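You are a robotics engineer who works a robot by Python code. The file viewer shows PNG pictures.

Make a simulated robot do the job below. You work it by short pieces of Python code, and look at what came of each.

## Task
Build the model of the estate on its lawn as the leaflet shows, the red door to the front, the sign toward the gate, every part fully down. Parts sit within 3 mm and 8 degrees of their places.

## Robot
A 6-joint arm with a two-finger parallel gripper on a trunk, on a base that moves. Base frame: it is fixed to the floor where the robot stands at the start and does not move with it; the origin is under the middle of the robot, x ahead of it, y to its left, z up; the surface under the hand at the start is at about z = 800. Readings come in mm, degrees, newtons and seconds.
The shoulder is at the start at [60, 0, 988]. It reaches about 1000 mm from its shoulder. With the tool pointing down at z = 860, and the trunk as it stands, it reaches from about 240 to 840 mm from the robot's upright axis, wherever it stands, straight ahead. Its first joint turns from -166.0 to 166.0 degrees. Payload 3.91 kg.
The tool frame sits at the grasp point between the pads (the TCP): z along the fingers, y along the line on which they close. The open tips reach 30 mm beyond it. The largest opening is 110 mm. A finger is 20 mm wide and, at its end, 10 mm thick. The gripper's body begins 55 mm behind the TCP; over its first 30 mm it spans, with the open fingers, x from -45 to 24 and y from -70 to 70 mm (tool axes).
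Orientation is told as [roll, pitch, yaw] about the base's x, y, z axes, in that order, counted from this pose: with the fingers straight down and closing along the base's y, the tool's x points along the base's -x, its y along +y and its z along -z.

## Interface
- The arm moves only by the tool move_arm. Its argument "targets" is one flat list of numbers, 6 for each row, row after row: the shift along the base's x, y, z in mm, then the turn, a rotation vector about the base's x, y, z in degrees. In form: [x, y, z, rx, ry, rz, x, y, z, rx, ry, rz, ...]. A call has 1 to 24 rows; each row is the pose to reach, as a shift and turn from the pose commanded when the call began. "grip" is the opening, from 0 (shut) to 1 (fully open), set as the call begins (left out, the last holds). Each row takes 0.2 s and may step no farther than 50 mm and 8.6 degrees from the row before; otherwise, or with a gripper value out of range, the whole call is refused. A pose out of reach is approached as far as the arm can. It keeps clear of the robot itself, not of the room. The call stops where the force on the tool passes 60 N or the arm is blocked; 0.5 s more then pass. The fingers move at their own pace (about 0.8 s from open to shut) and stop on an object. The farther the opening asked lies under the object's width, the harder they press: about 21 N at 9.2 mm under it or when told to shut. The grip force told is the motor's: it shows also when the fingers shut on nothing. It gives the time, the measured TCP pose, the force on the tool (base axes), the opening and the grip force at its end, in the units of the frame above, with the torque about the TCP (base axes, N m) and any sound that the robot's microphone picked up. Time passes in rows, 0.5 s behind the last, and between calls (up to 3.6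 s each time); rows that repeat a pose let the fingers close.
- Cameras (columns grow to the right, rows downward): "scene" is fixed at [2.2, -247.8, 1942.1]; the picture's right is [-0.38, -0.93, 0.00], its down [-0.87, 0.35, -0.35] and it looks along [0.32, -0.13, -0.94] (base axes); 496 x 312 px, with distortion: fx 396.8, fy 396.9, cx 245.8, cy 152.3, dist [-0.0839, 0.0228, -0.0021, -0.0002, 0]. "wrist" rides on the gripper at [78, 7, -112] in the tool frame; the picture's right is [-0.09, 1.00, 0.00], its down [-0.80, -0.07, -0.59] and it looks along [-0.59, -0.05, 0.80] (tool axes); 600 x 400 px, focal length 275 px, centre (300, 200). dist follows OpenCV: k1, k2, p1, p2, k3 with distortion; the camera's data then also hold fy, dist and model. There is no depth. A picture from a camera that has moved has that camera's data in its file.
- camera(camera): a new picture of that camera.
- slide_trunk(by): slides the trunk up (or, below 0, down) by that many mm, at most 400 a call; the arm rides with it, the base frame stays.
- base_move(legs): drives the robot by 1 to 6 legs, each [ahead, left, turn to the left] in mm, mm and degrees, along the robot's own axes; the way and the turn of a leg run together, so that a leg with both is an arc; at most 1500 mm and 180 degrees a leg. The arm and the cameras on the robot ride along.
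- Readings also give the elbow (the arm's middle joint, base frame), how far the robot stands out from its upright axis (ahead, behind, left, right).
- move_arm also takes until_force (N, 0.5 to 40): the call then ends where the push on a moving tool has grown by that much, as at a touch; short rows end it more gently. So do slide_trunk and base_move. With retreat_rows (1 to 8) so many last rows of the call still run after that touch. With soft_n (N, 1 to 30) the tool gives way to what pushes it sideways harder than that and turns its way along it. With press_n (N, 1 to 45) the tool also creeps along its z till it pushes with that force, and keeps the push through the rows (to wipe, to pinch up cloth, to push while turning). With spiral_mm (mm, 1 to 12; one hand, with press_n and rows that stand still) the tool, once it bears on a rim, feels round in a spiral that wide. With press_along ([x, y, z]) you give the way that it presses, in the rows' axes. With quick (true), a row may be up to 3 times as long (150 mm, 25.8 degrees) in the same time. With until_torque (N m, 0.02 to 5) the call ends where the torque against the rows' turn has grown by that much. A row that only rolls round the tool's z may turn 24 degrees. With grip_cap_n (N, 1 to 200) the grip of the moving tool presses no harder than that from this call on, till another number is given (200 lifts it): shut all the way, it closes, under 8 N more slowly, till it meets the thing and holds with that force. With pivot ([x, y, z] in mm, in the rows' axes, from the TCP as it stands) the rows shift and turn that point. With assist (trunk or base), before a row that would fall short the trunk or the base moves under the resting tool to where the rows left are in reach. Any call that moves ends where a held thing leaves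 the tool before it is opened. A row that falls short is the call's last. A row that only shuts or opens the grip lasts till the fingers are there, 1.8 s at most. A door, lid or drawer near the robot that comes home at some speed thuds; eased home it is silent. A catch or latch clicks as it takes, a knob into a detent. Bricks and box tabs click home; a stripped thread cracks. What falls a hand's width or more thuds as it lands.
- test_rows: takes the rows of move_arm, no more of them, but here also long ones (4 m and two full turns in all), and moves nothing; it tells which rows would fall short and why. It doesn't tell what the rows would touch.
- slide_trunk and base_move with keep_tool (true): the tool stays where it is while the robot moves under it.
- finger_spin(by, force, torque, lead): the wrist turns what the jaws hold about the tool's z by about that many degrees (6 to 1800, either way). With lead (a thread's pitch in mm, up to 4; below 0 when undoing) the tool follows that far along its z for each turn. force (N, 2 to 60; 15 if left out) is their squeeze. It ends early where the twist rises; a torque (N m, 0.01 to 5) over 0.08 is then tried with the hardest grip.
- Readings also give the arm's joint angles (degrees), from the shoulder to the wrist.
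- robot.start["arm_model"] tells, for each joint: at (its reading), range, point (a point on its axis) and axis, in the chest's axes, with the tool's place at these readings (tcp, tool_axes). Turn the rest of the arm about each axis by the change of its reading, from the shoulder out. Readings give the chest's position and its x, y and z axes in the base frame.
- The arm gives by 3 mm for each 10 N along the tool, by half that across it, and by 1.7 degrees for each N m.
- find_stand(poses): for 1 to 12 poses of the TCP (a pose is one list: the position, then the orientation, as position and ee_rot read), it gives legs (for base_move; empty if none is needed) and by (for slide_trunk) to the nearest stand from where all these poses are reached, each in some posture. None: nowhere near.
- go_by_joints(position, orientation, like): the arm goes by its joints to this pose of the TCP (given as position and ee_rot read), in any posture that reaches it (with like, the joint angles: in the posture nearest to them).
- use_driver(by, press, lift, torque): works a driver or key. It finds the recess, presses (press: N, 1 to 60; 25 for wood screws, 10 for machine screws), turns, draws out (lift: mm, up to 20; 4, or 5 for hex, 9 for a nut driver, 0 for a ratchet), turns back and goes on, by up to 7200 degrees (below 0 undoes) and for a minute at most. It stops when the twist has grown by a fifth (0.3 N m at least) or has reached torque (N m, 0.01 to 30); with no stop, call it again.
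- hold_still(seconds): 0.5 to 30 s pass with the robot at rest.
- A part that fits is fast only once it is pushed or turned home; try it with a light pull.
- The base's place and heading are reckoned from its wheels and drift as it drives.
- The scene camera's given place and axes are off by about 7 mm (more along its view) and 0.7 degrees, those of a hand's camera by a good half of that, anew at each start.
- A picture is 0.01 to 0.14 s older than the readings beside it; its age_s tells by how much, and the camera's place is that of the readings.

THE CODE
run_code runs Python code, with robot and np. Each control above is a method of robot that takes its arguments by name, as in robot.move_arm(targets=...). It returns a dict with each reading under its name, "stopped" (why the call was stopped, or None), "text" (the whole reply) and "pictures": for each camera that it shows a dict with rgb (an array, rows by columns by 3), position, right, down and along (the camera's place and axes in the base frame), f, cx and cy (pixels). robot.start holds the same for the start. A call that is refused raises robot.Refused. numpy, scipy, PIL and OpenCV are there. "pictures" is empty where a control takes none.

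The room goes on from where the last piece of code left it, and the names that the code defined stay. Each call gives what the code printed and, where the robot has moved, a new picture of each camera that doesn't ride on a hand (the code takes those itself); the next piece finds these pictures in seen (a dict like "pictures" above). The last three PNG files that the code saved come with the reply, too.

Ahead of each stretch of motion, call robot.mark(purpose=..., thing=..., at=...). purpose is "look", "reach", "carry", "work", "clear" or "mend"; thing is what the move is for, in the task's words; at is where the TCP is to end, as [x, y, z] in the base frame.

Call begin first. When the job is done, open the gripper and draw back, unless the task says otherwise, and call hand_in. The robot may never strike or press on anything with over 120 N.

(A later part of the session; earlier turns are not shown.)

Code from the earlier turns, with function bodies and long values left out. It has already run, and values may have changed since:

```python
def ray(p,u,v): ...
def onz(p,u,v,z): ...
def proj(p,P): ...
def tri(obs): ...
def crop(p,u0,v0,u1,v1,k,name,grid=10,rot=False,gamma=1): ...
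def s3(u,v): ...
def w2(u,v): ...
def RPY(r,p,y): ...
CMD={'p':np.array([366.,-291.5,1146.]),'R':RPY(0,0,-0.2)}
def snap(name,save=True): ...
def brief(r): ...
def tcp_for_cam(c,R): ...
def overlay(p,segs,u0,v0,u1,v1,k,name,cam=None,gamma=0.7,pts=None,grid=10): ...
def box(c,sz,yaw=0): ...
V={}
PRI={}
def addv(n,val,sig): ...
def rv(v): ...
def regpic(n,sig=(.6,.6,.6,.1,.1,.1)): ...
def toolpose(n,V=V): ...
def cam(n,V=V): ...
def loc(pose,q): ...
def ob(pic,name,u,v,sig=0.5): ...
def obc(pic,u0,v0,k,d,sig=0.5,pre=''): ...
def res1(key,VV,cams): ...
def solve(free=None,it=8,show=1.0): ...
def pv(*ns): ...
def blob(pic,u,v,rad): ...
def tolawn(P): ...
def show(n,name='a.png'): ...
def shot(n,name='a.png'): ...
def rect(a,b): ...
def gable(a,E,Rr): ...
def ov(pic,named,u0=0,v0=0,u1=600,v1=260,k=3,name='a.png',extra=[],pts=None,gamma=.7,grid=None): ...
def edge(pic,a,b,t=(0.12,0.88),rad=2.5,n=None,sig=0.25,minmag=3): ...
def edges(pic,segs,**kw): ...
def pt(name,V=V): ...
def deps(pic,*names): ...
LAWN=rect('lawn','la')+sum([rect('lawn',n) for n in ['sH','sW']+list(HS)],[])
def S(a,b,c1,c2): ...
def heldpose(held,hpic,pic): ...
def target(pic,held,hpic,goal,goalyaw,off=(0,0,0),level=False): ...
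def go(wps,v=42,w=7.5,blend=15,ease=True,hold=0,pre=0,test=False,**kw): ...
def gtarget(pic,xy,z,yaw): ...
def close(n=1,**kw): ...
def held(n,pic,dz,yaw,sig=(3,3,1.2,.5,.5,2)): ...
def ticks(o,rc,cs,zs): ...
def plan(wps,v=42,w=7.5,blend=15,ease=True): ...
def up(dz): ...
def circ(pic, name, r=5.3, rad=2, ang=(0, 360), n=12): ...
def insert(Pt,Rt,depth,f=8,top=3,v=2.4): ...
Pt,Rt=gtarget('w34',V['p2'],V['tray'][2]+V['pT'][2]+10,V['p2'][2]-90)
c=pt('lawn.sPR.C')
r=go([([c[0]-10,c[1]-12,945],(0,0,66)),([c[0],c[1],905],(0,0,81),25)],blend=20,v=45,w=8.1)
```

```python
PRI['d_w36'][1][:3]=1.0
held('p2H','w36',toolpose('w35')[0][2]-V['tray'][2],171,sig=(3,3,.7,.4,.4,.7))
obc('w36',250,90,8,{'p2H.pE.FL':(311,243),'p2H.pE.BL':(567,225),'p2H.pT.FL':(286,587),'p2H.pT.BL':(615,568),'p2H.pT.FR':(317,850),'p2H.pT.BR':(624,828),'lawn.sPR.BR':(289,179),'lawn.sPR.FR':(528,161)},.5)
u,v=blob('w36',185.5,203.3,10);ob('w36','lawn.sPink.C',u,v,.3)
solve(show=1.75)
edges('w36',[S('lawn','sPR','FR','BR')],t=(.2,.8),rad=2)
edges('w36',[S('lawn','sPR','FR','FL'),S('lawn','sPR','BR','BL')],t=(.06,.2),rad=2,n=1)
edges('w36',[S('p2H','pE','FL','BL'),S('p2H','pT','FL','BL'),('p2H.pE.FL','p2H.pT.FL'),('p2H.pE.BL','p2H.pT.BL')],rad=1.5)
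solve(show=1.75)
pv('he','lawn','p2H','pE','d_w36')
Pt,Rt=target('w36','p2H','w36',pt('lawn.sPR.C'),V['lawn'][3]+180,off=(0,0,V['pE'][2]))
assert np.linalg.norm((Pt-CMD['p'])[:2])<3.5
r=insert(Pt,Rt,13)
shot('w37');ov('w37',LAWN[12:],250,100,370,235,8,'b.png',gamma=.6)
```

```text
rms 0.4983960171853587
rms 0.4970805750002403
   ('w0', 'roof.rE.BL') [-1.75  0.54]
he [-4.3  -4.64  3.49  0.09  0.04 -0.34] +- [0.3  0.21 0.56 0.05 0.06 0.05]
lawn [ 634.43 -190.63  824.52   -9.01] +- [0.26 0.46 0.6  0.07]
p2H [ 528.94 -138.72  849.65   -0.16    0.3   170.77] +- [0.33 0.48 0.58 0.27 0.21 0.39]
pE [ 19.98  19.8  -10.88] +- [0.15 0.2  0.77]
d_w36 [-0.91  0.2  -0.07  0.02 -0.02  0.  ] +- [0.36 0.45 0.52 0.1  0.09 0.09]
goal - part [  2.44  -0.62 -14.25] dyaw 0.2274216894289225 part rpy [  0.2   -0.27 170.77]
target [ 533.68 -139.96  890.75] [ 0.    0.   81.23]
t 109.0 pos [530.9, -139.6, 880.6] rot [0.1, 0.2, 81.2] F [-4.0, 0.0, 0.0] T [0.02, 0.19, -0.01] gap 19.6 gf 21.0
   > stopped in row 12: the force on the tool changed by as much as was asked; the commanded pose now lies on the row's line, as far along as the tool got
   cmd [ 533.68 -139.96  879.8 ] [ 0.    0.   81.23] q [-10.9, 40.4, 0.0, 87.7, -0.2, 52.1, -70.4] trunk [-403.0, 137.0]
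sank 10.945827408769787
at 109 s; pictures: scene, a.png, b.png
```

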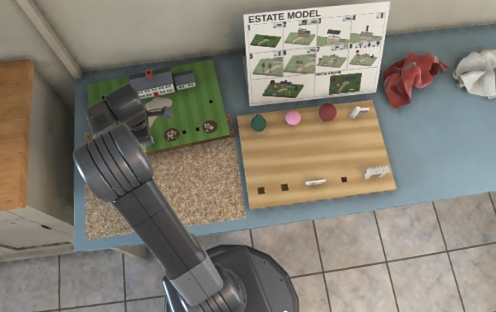

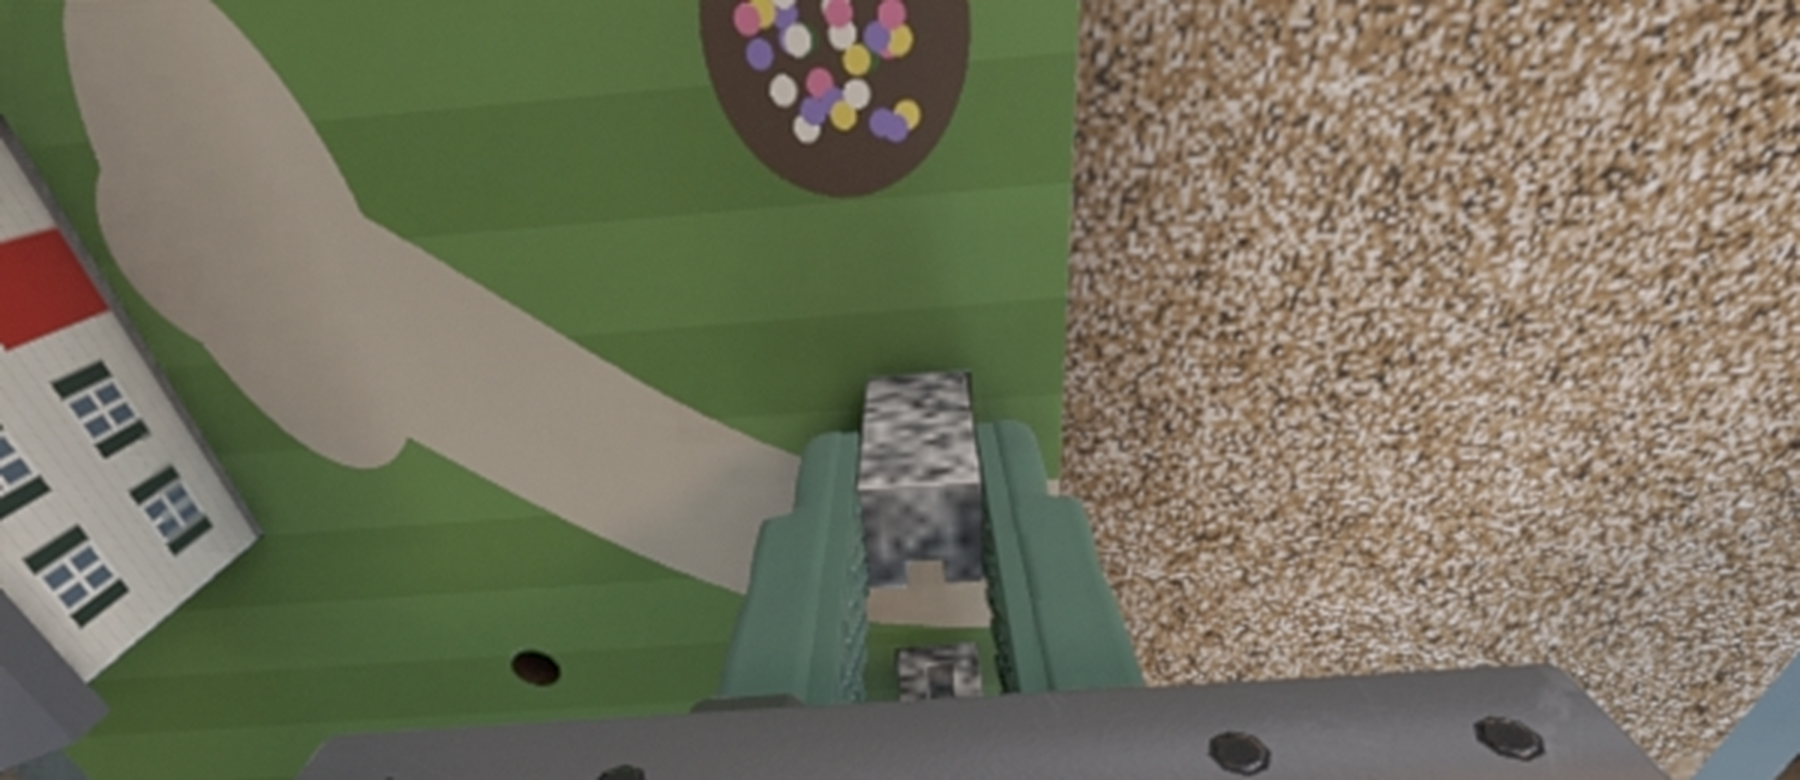

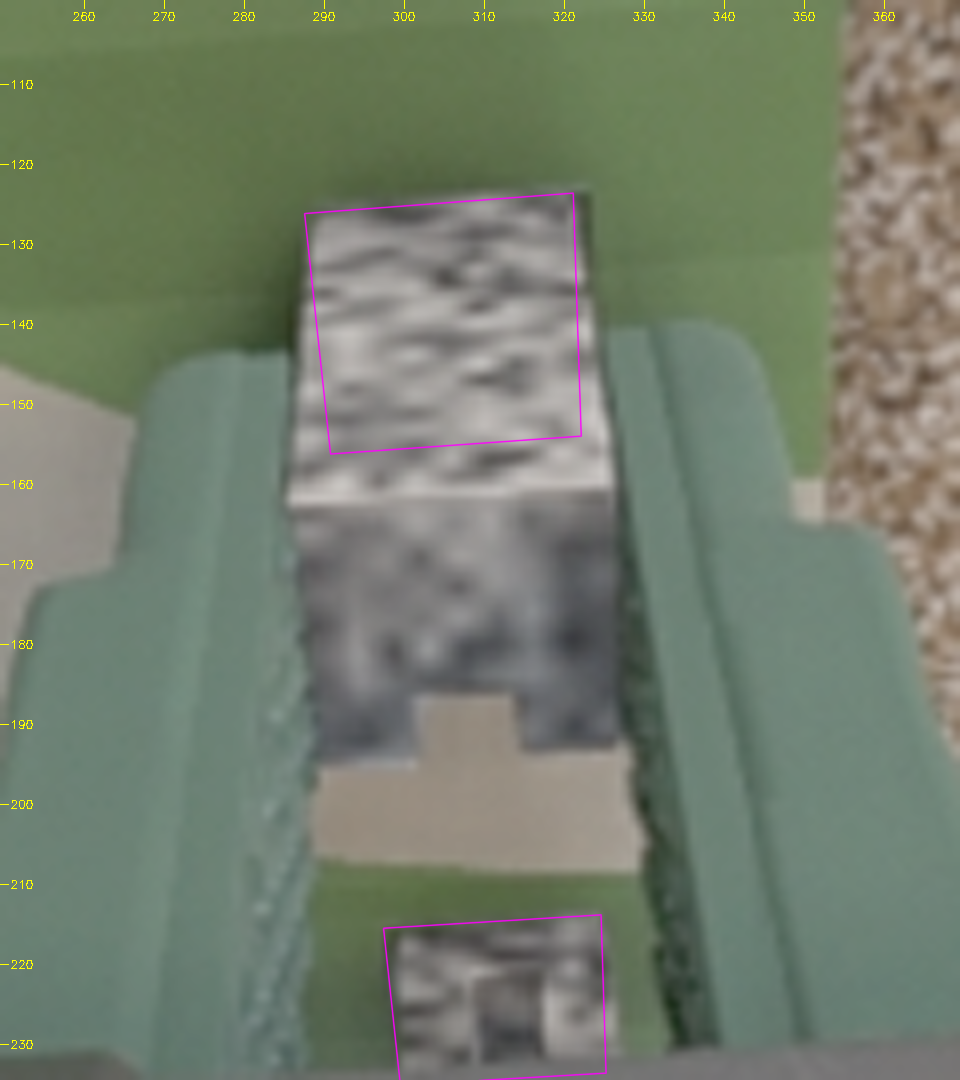

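```python
robot.mark(purpose='clear',thing='the second gate pillar',at=[532,-140,928])
r=go([(up(48)+[-1,0,0],None)],grip=36/110,pre=1,v=30)
shot('w38')
c=pt('lawn.sPL.C');addv('p1L',list(c-[0,0,1])+[0,0,-9],[.4,.4,2,.7,.7,1.5])
c=pt('lawn.sPR.C');addv('p2L',list(c-[0,0,1])+[0,0,171],[.4,.4,2,.7,.7,1.5])
ov('w38',rect('p1L','pT')+rect('p2L','pT'),265,90,350,235,8,'b.png',gamma=.7)
ov('w33',rect('p1L','pT')+rect('lawn','sPR'),265,90,350,235,8,'c.png',gamma=.7)
```

```text
t 110.6 pos [531.6, -138.8, 927.3] rot [0.2, 0.3, 81.3] F [0.2, -0.4, -0.5] T [0.02, 0.02, 0.03] gap 35.7 gf 0.1
   cmd [ 532.68 -139.96  927.8 ] [ 0.    0.   81.23] q [-11.0, 36.1, 0.0, 85.5, -0.2, 58.6, -70.3] trunk [-403.0, 137.0]
at 111 s; pictures: scene, a.png, b.png, c.png
```

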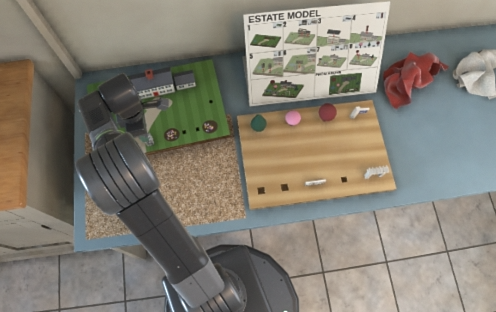

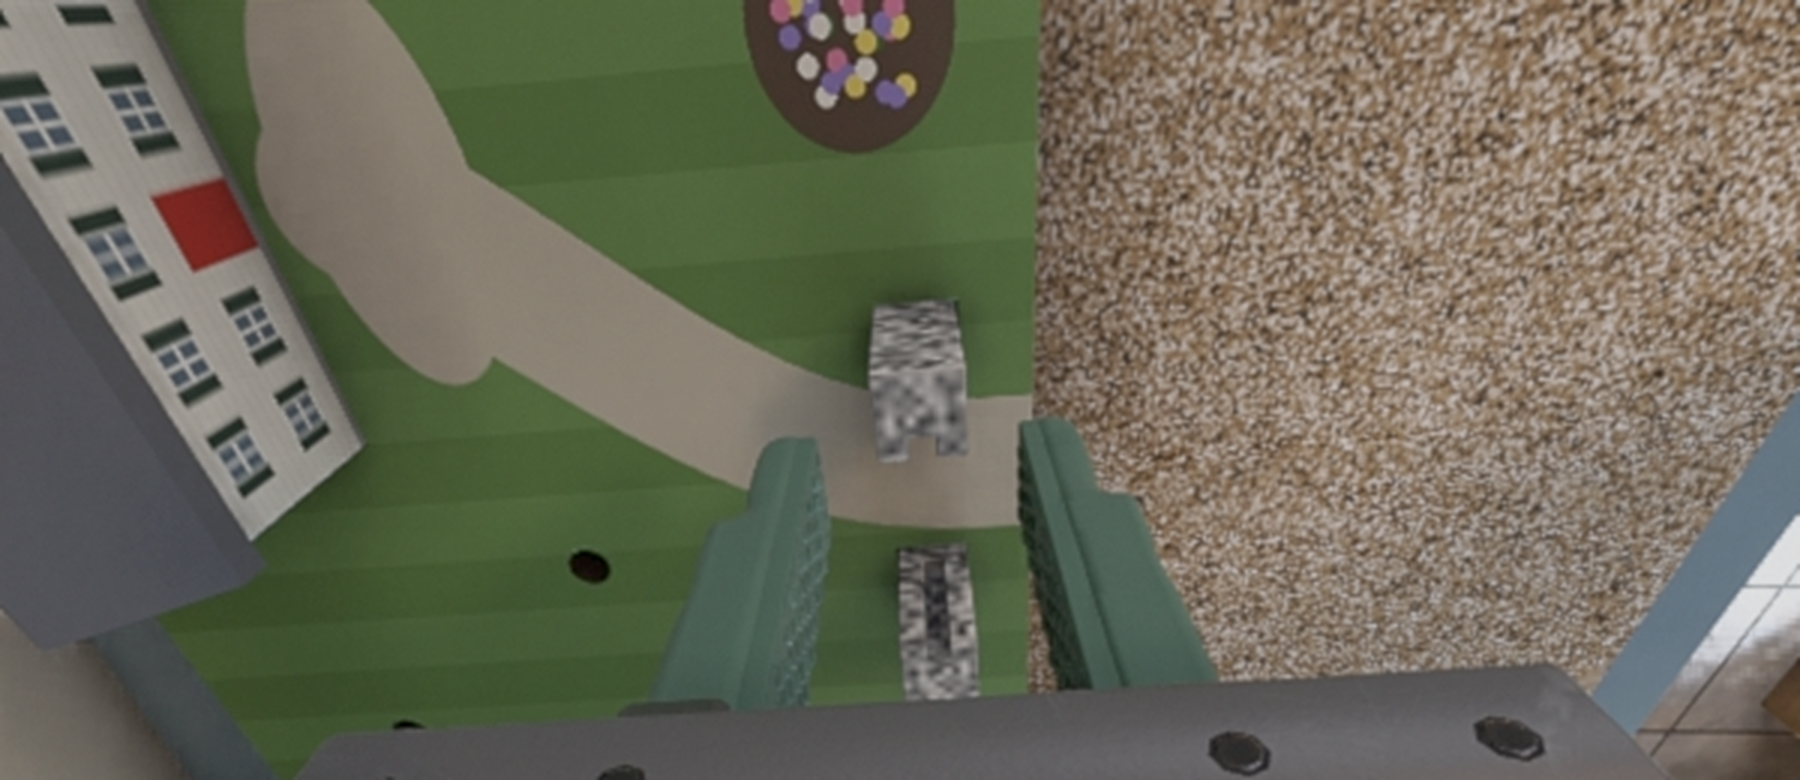

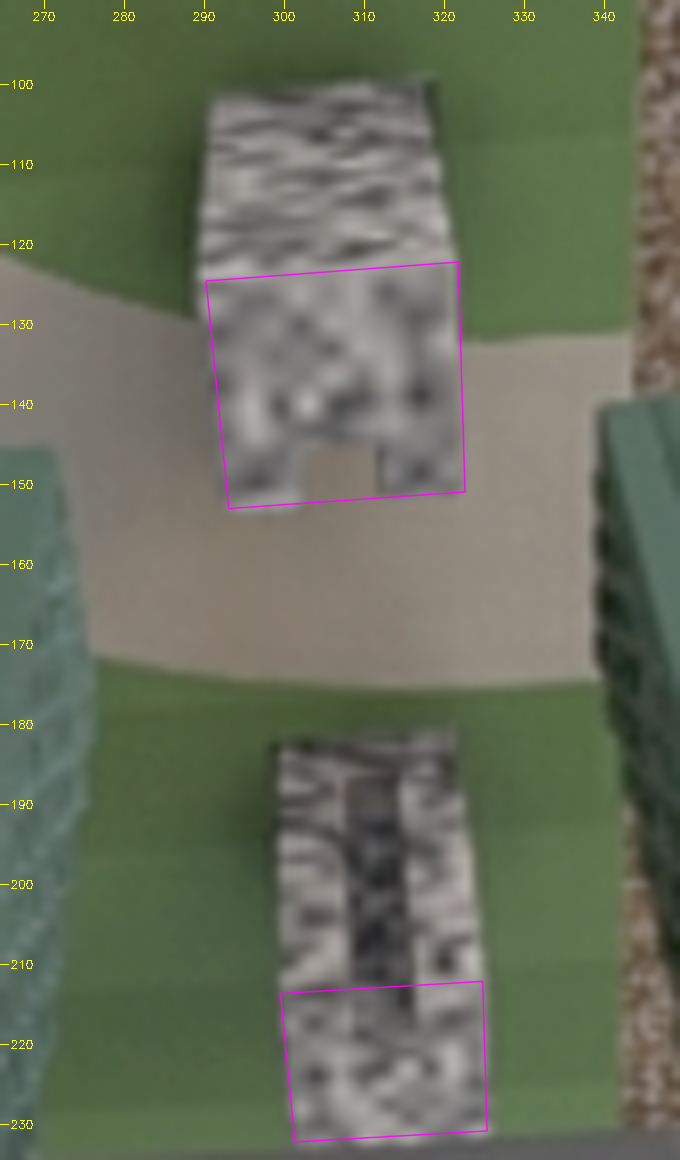

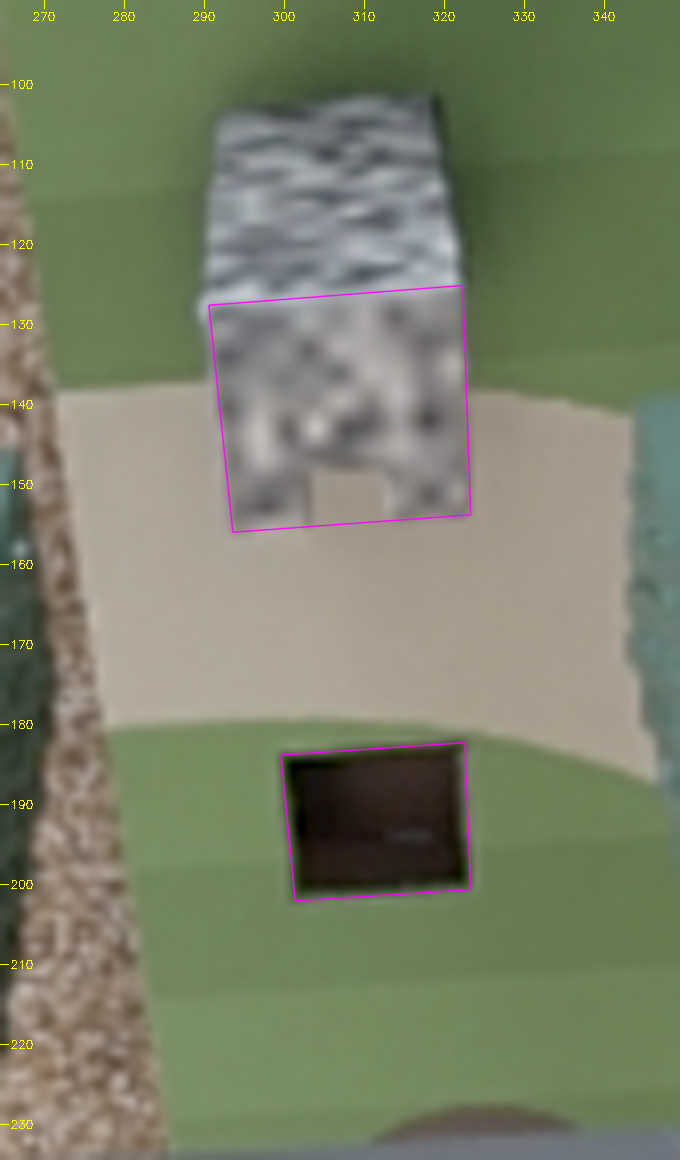

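```python
addv('gate',[226,-548,-14.5],[20,20,.5]);addv('gT',[5,60,22],[1,5,10])
obc('w34',220,70,6,{'gT.FL':(520,787),'gT.BL':(559,785)},pre='gate.')
obc('w24',0,0,3,{'gT.FR':(876,85),'gT.BR':(902,82)},.7,pre='gate.')
obc('w20',0,0,3,{'gT.FL':(499,638),'gT.BL':(525,636)},.7,pre='gate.')
obc('w14',150,0,4,{'gT.FR':(40,84)},.7,pre='gate.')
obc('w13',150,0,4,{'gT.FR':(133,50)},.7,pre='gate.')
addv('pG',[6.4,5,45.9,0,-7.4],[1,1,.3,1e-6,.6])
for k in range(2):
    edges('w33',rect('lawn','sPR'),t=(.2,.8),rad=2)
    u,v=blob('w33',442.7,119,11);ob('w33','lawn.sPink.C',u,v,.3)
    u,v=blob('w38',196,188.3,9.5);ob('w38','lawn.sPink.C',u,v,.3)
    obc('w38',265,90,8,{'p2L.pT.FR':(222,514),'p2L.pT.BR':(461,497),'p2L.pG.FL':(299,448),'p2L.pG.BL':(375,443),'p2L.pG.BR':(378,503),'lawn.sPR.FR':(438,77),'lawn.sPL.BR':(271,740),'p1L.pG.FR':(414,987),'p1L.pG.BR':(350,990)},.6)
    obc('w33',265,90,8,{'p1L.pT.FR':(231,530),'p1L.pT.BR':(470,518),'p1L.pG.FL':(309,470),'p1L.pG.BL':(385,465),'p1L.pG.FR':(312,527)},.6)
    for pic,o in (('w38','p2L'),('w38','p1L'),('w33','p1L')): edges(pic,[S(o,'pT','FL','FR'),S(o,'pT','BL','BR')],rad=1.5)
    solve(show=1.8)
pv('gate','gT','p1L','p2L','pG')
print(pt('p1L.pG.L'),pt('p2L.pG.L'),np.linalg.norm(pt('p1L.pG.L')-pt('p2L.pG.L')))
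c=V['gate']
robot.mark(purpose='reach',thing='the gate',at=[float(c[0]),float(c[1]),851])
r=go([([c[0]+14,c[1]+18,945],(0,0,c[2]+90)),([c[0]+.7,c[1],888],None,28)],blend=14,v=45,grip=26/110)
shot('w39');ov('w39',rect('gate','gT'),230,60,390,220,7,'c.png')
```

```text
rms 0.5015412860636601
rms 0.5008142130714842
gate [ 225.79 -551.78  -14.67] +- [0.36 0.34 0.31]
gT [ 5.26 59.6  22.15] +- [0.31 0.66 0.67]
p1L [542.31 -68.32 823.98   0.    -0.08  -9.07] +- [0.33 0.35 0.64 0.51 0.45 0.62]
p2L [ 531.52 -139.26  823.32   -0.24    0.42  170.64] +- [0.34 0.36 1.01 0.59 0.46 0.72]
pG [ 6.22  5.28 45.85  0.   -7.37] +- [0.28 0.35 0.28 0.   0.29]
[541.5  -72.99 869.82] [ 532.62 -134.41  869.14] 62.05803010785831
t 114.5 pos [224.0, -551.8, 890.2] rot [0.3, 0.0, 75.4] F [0.0, -0.3, 0.3] T [-0.01, 0.02, -0.01] gap 25.6 gf 0.3
   cmd [ 226.49 -551.78  888.  ] [ 0.    0.   75.33] q [54.7, 33.1, 0.0, 99.6, -0.2, 47.4, -130.2] trunk [-403.0, 137.0]
at 115 s; pictures: scene, a.png, c.png
```

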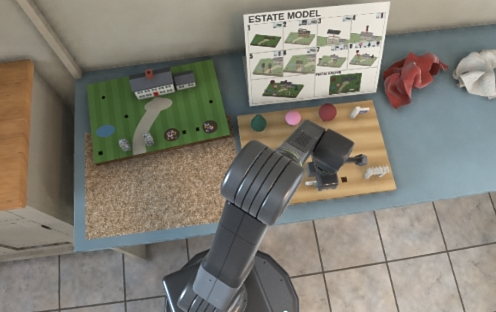

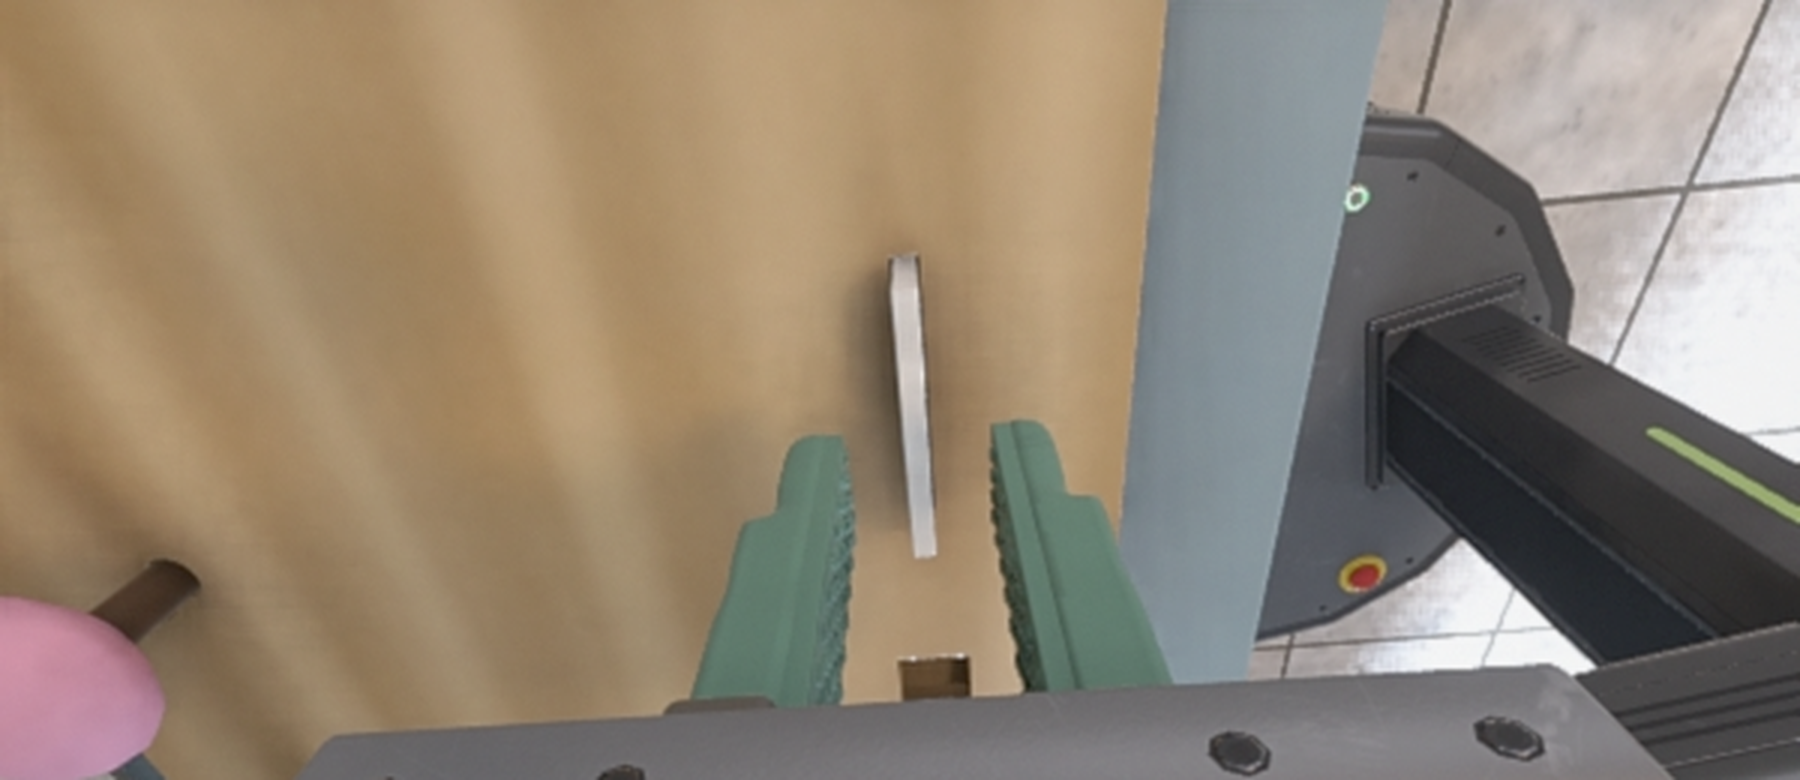

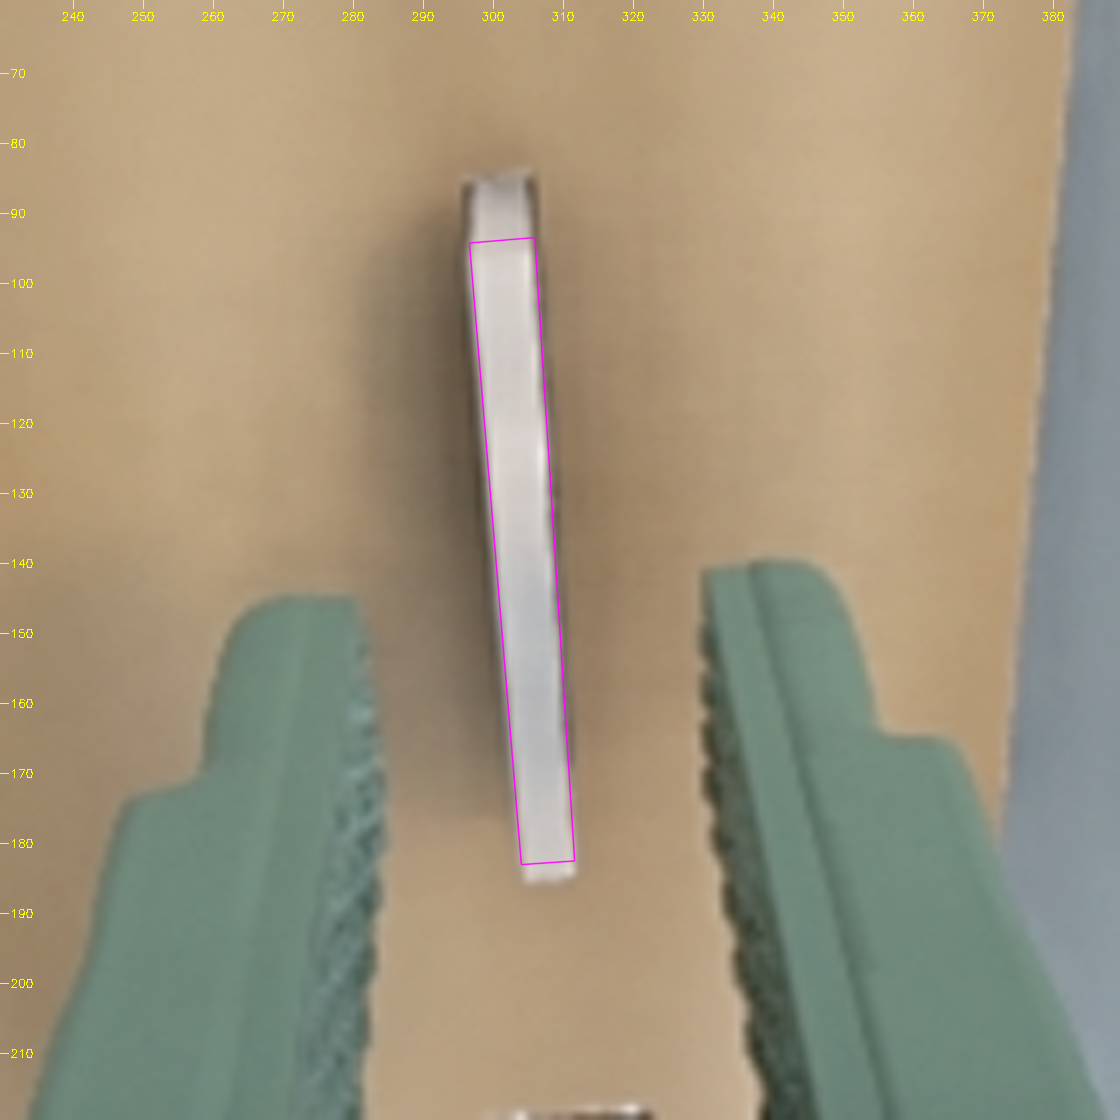

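```python
PRI['d_w39'][1][:3]=.9
obc('w39',230,60,7,{'gT.FL':(577,879),'gT.BL':(523,883)},.4,pre='gate.')
obc('w39',0,0,3,{'p2.pB.BR':(897,660),'p2.pB.FR':(971,656)},.7)
addv('gS',[6.4,61.4,0],[1,2,1e-6])
obc('w39',230,60,7,{'gS.FR':(538,172),'gS.BR':(461,179)},.6,pre='gate.')
obc('w34',220,70,6,{'gS.FL':(514,692),'gS.BL':(559,689)},.6,pre='gate.')
solve(show=1.8)
edges('w39',[S('gate','gT','FL','FR'),S('gate','gT','BL','BR')],rad=1.5);edges('w39',[S('gate','gT','FL','BL')],rad=1.5,t=(.25,.75),n=1)
edges('w24',[S('gate','gT','FR','BR')],rad=1.5,t=(.25,.75),n=1);edges('w34',[S('gate','gT','FL','BL')],rad=1.5,t=(.25,.75),n=1)
solve(show=1.8);pv('he','gate','gT','gS','d_w39')
Pt,Rt=gtarget('w39',V['gate'],V['tray'][2]+35.5,V['gate'][2]+90)
r=go([(Pt,Rt)],v=20)
assert not r['stopped'] and abs(r['ft_force'][2])<3
r=close()
shot('w40');ov('w40',rect('gate','gT'),230,80,390,230,7,'c.png')
```

```text
rms 0.4987637570323974
rms 0.4982754750457173
he [-4.23 -4.75  3.53  0.07  0.03 -0.35] +- [0.28 0.19 0.52 0.05 0.06 0.05]
gate [ 225.99 -551.5   -14.61] +- [0.27 0.26 0.19]
gT [ 5.13 60.02 22.47] +- [0.13 0.38 0.38]
gS [ 6.74 61.34  0.  ] +- [0.4  0.72 0.  ]
d_w39 [-0.19 -0.79 -0.57 -0.02 -0.   -0.02] +- [0.35 0.55 0.72 0.1  0.1  0.09]
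cmd-actual [1.26 0.64 0.16] dyaw 0.04176365313128372 -> [ 227.25 -550.86  850.89]
t 115.8 pos [227.2, -551.6, 851.0] rot [0.3, 0.0, 75.4] F [0.7, 0.0, -0.5] T [0.01, -0.01, -0.02] gap 25.6 gf 0.1
   cmd [ 227.25 -550.86  850.89] [ 0.    0.   75.35] q [54.4, 37.5, 0.0, 100.9, -0.3, 41.8, -129.9] trunk [-403.0, 137.0]
t 116.5 pos [226.9, -551.5, 851.1] rot [0.4, 0.0, 75.4] F [-0.2, 0.8, 0.9] T [0.01, 0.05, -0.02] gap 4.1 gf 21.2
   > mean force: [-0.34, 0.1, -0.09]
   cmd [ 227.25 -550.86  850.89] [ 0.    0.   75.35] q [54.4, 37.6, 0.0, 100.8, -0.3, 41.9, -129.8] trunk [-403.0, 137.0]
at 117 s; pictures: scene, a.png, c.png
```

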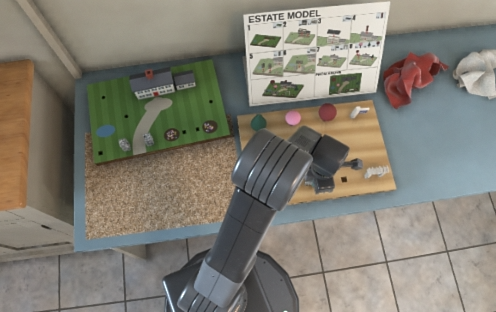

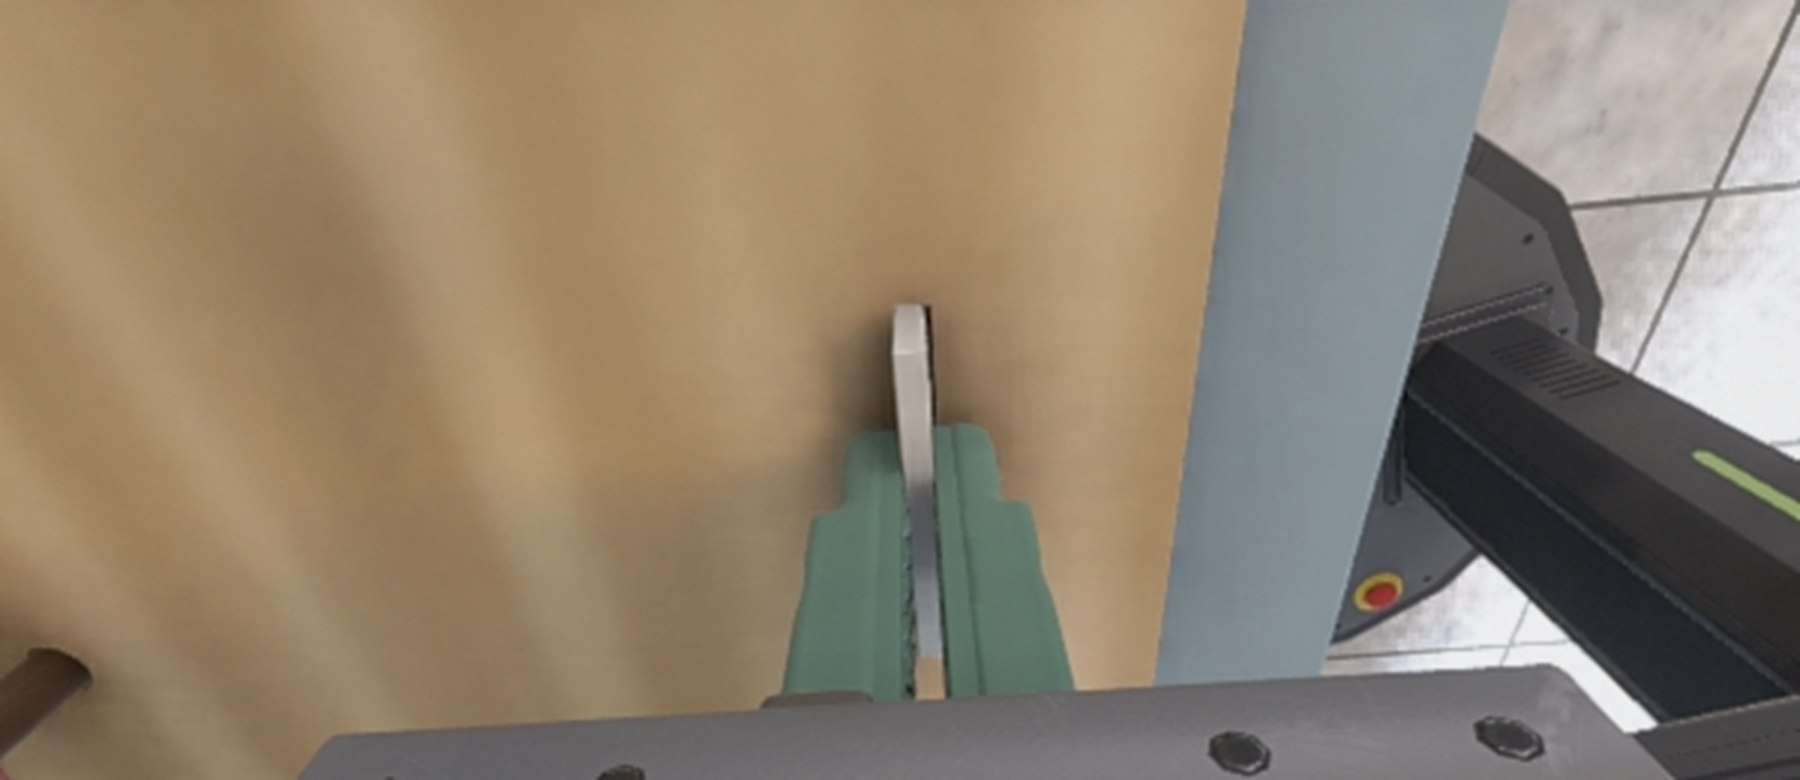

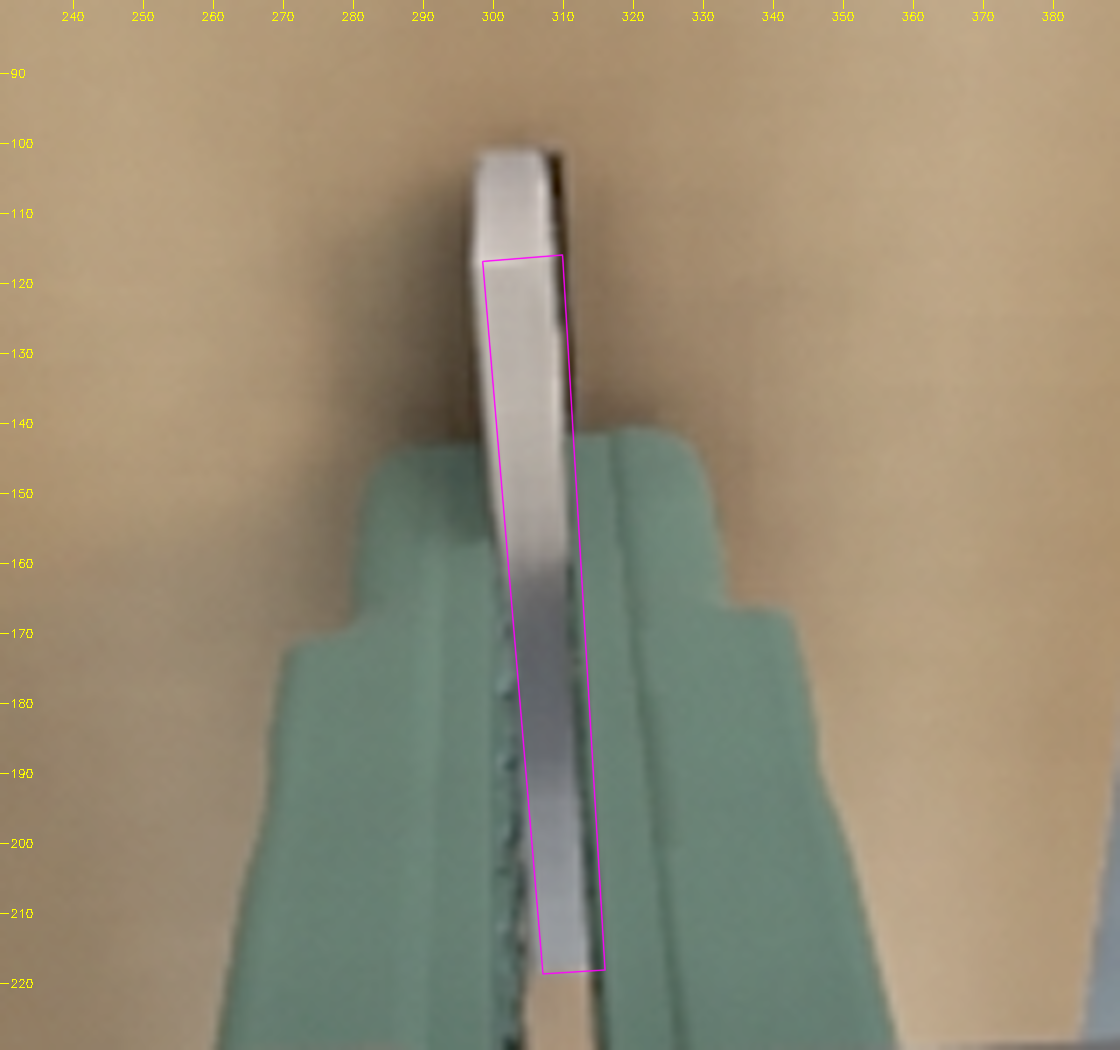

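```python
c=(pt('p1L.pG.L')+pt('p2L.pG.L'))/2;print(c)
robot.mark(purpose='carry',thing='the gate',at=[float(c[0]),float(c[1]),878])
r=go([(up(22),None,11),(up(90)+[6,9,0],None),([c[0]-6,c[1]-8,955],(0,0,81.3)),([c[0]+1,c[1],922],None,22)],blend=14,v=45)
shot('w41');ov('w41',rect('p1L','pT')+rect('p2L','pT')+rect('p1L','pG')+rect('p2L','pG'),250,50,370,240,7,'b.png',gamma=.7)
```

```text
[ 537.06 -103.69  869.46]
t 120.8 pos [537.0, -103.0, 922.6] rot [-0.2, 0.1, 81.5] F [-0.3, 0.3, 0.4] T [0.0, 0.0, 0.02] gap 4.0 gf 21.5
   cmd [ 538.06 -103.69  922.  ] [ 0.   0.  81.3] q [-14.9, 37.4, 0.0, 84.5, -0.2, 58.0, -66.7] trunk [-403.0, 137.0]
at 121 s; pictures: scene, a.png, b.png
```

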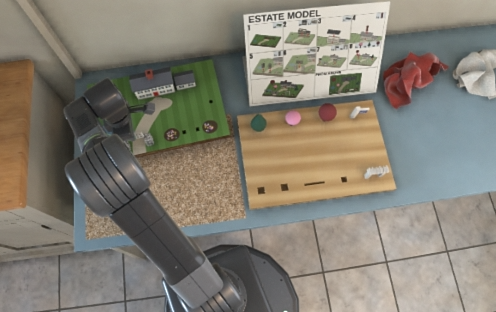

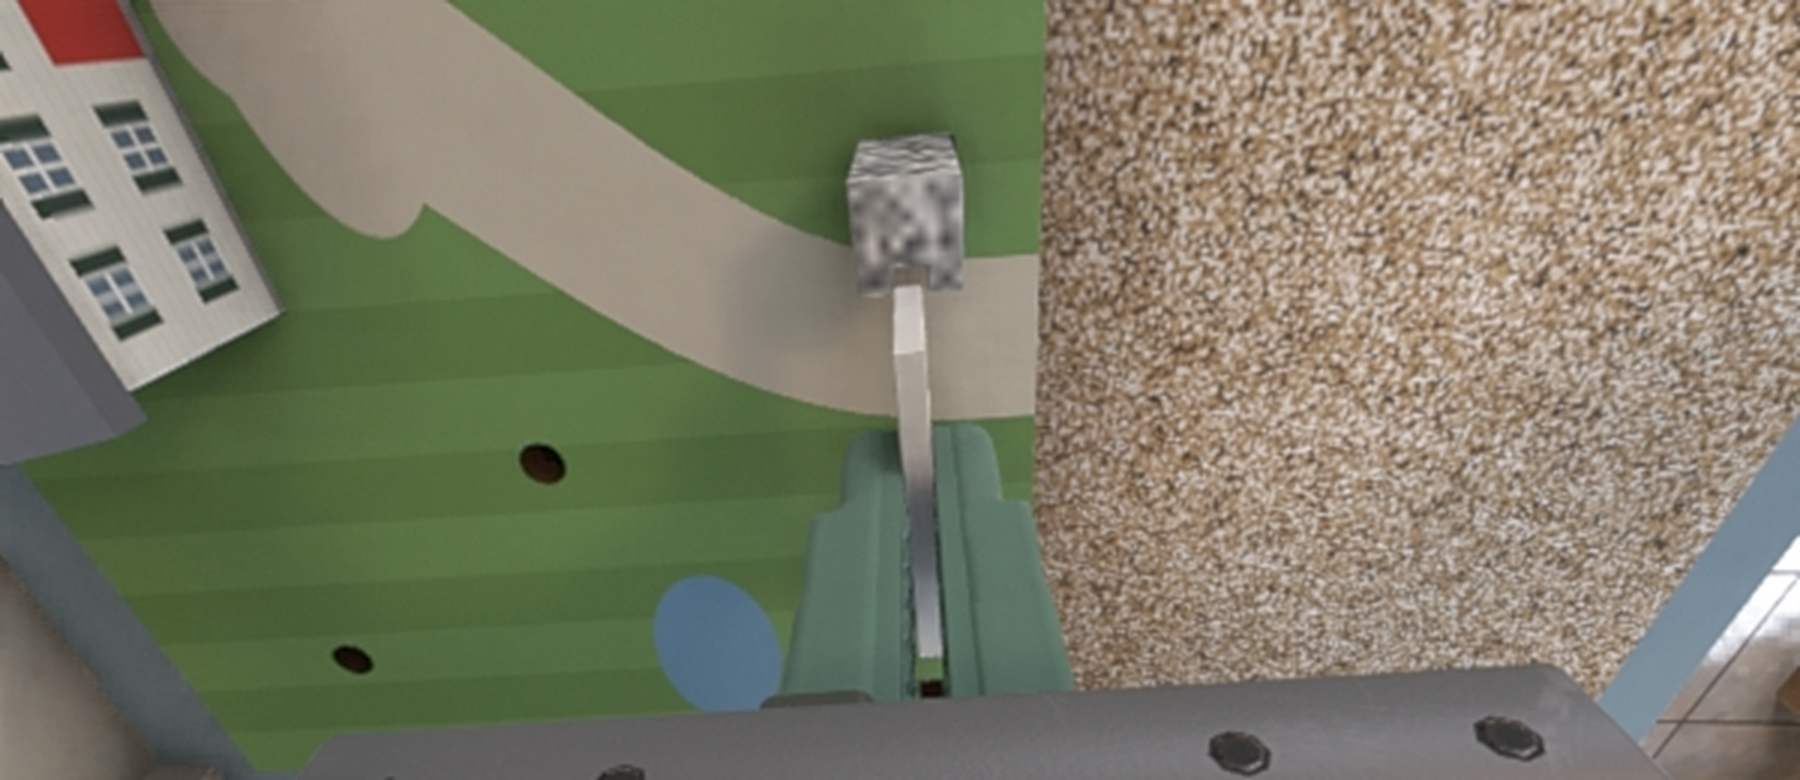

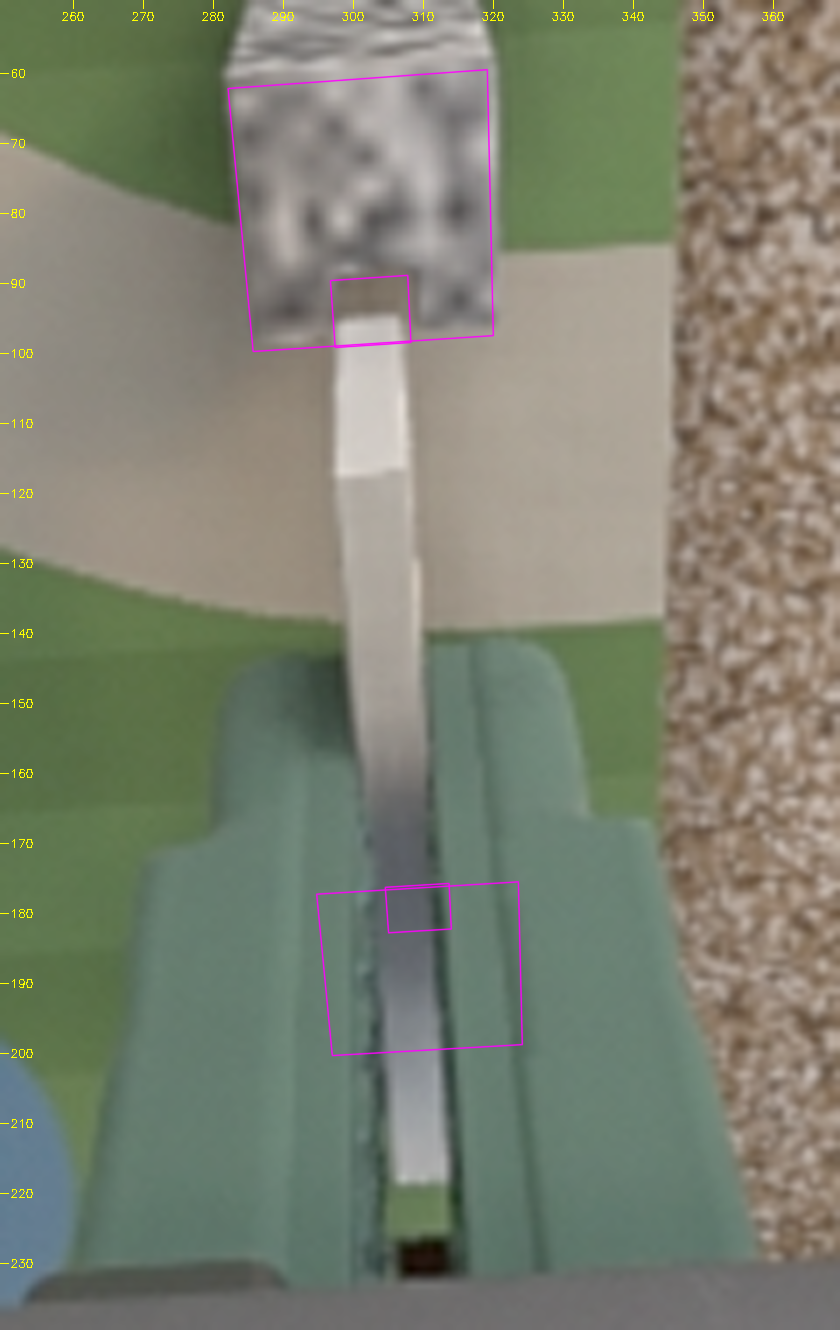

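```python
PRI['d_w41'][1][:3]=.9
held('gateH','w41',toolpose('w40')[0][2]-V['tray'][2],-8.7,sig=(3,3,.7,.4,.4,.5))
addv('gE',[5.1,60,-12],[.15,.2,1.5])
obc('w41',250,50,7,{'gateH.gE.BR':(337,318),'gateH.gE.FR':(400,314),'gateH.gT.BR':(335,478),'gateH.gT.FR':(409,470),'gateH.gT.BL':(392,1186),'gateH.gT.FL':(448,1182),'p2L.pG.FL':(332,280),'p2L.pG.BL':(417,270),'p2L.pT.BR':(498,322),'p2L.pG.BR':(420,328)},.5)
u,v=blob('w41',180.7,154,11);ob('w41','lawn.sPink.C',u,v,.3)
u,v=blob('w41',117.3,219.3,10);ob('w41','lawn.sRed.C',u,v,.3)
obc('w41',0,0,3,{'lawn.sPR.FR':(956,133)},.6)
solve(show=1.8)
edges('w41',[S('p2L','pT','FL','FR'),S('p2L','pT','BL','BR')],rad=1.5,t=(.08,.55))
edges('w41',[S('gateH','gT','FL','BL'),S('gateH','gT','FR','BR'),S('gateH','gE','FR','BR')],rad=1.5,t=(.25,.75),n=1)
solve(show=1.8);pv('gateH','gE','gT','p1L','p2L','pG','sRed','d_w41')
a,b=pt('p1L.pG.L'),pt('p2L.pG.L');c=(a+b)/2;yw=np.degrees(np.arctan2(a[1]-b[1],a[0]-b[0]))-90;print(c,yw,np.linalg.norm(a-b))
Pt,Rt=target('w41','gateH','w41',c,(yw+V['lawn'][3])/2,off=(0,0,V['gE'][2]))
ov('w41',rect('p2L','pT')+rect('p2L','pG')+rect('gateH','gT')+rect('gateH','gE')[1:2],270,40,340,130,12,'b.png',gamma=.7)
```

```text
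rms 0.5044413511167875
rms 0.5149670843892219
gateH [ 538.1  -102.75  886.02   -0.15    0.02   -8.91] +- [0.29 0.45 0.6  0.34 0.29 0.23]
gE [  5.08  59.99 -11.91] +- [0.14 0.2  0.97]
gT [ 5.04 59.7  22.35] +- [0.12 0.3  0.36]
p1L [542.31 -68.3  824.04  -0.12  -0.07  -8.99] +- [0.33 0.35 0.61 0.5  0.45 0.62]
p2L [ 531.5  -139.54  825.03    0.28    0.3   171.12] +- [0.33 0.35 0.85 0.53 0.45 0.52]
pG [ 6.45  4.77 45.82  0.   -7.47] +- [0.22 0.25 0.28 0.   0.24]
sRed [  9.     9.     0.    80.43 160.47] +- [3.   3.   0.   0.57 0.63]
d_w41 [ 0.46  0.68 -1.22  0.03  0.    0.04] +- [0.29 0.35 0.48 0.1  0.09 0.08]
[ 536.99 -103.98  870.37] -8.258669037677947 62.17578328579532
goal - part [-1.1  -1.2  -3.74] dyaw 0.2809758206601245 part rpy [-0.15 -0.   -8.91]
target [ 536.96 -104.9   918.26] [ 0.    0.   81.58]
at 121 s; pictures: b.png
```

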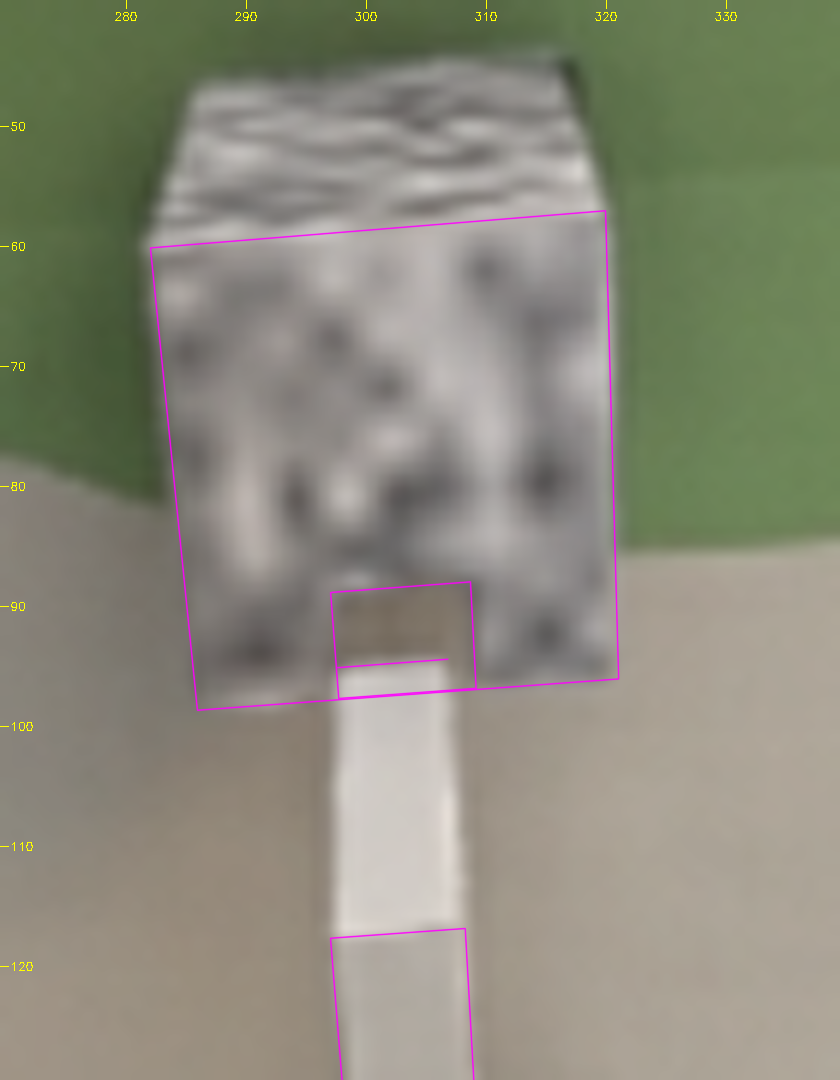

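```python
Pt=Pt+[0.15,0,0]
r=go([(Pt+[0,0,2],Rt,2),(Pt+[0,0,-6],None,2),(Pt+[0,0,-32],None,4.5),(Pt+[0,0,-47],None,2.4)],v=4,blend=0,until_force=7)
print('sank',Pt[2]-CMD['p'][2])
shot('w42');ov('w42',rect('p1L','pT')+rect('p2L','pT')+rect('p1L','pG')+rect('p2L','pG'),250,40,370,240,7,'b.png',gamma=.7)
```

```text
t 124.9 pos [537.2, -103.4, 878.5] rot [-0.2, 0.1, 81.5] F [0.0, -0.2, 0.2] T [0.0, 0.01, 0.02] gap 4.0 gf 21.4
   > stopped in row 18: the force on the tool changed by as much as was asked; the commanded pose now lies on the row's line, as far along as the tool got
   cmd [ 537.11 -104.9   877.7 ] [ 0.    0.   81.58] q [-14.7, 41.2, 0.0, 86.5, -0.2, 52.1, -66.9] trunk [-403.0, 137.0]
sank 40.56053381691413
at 125 s; pictures: scene, a.png, b.png
```

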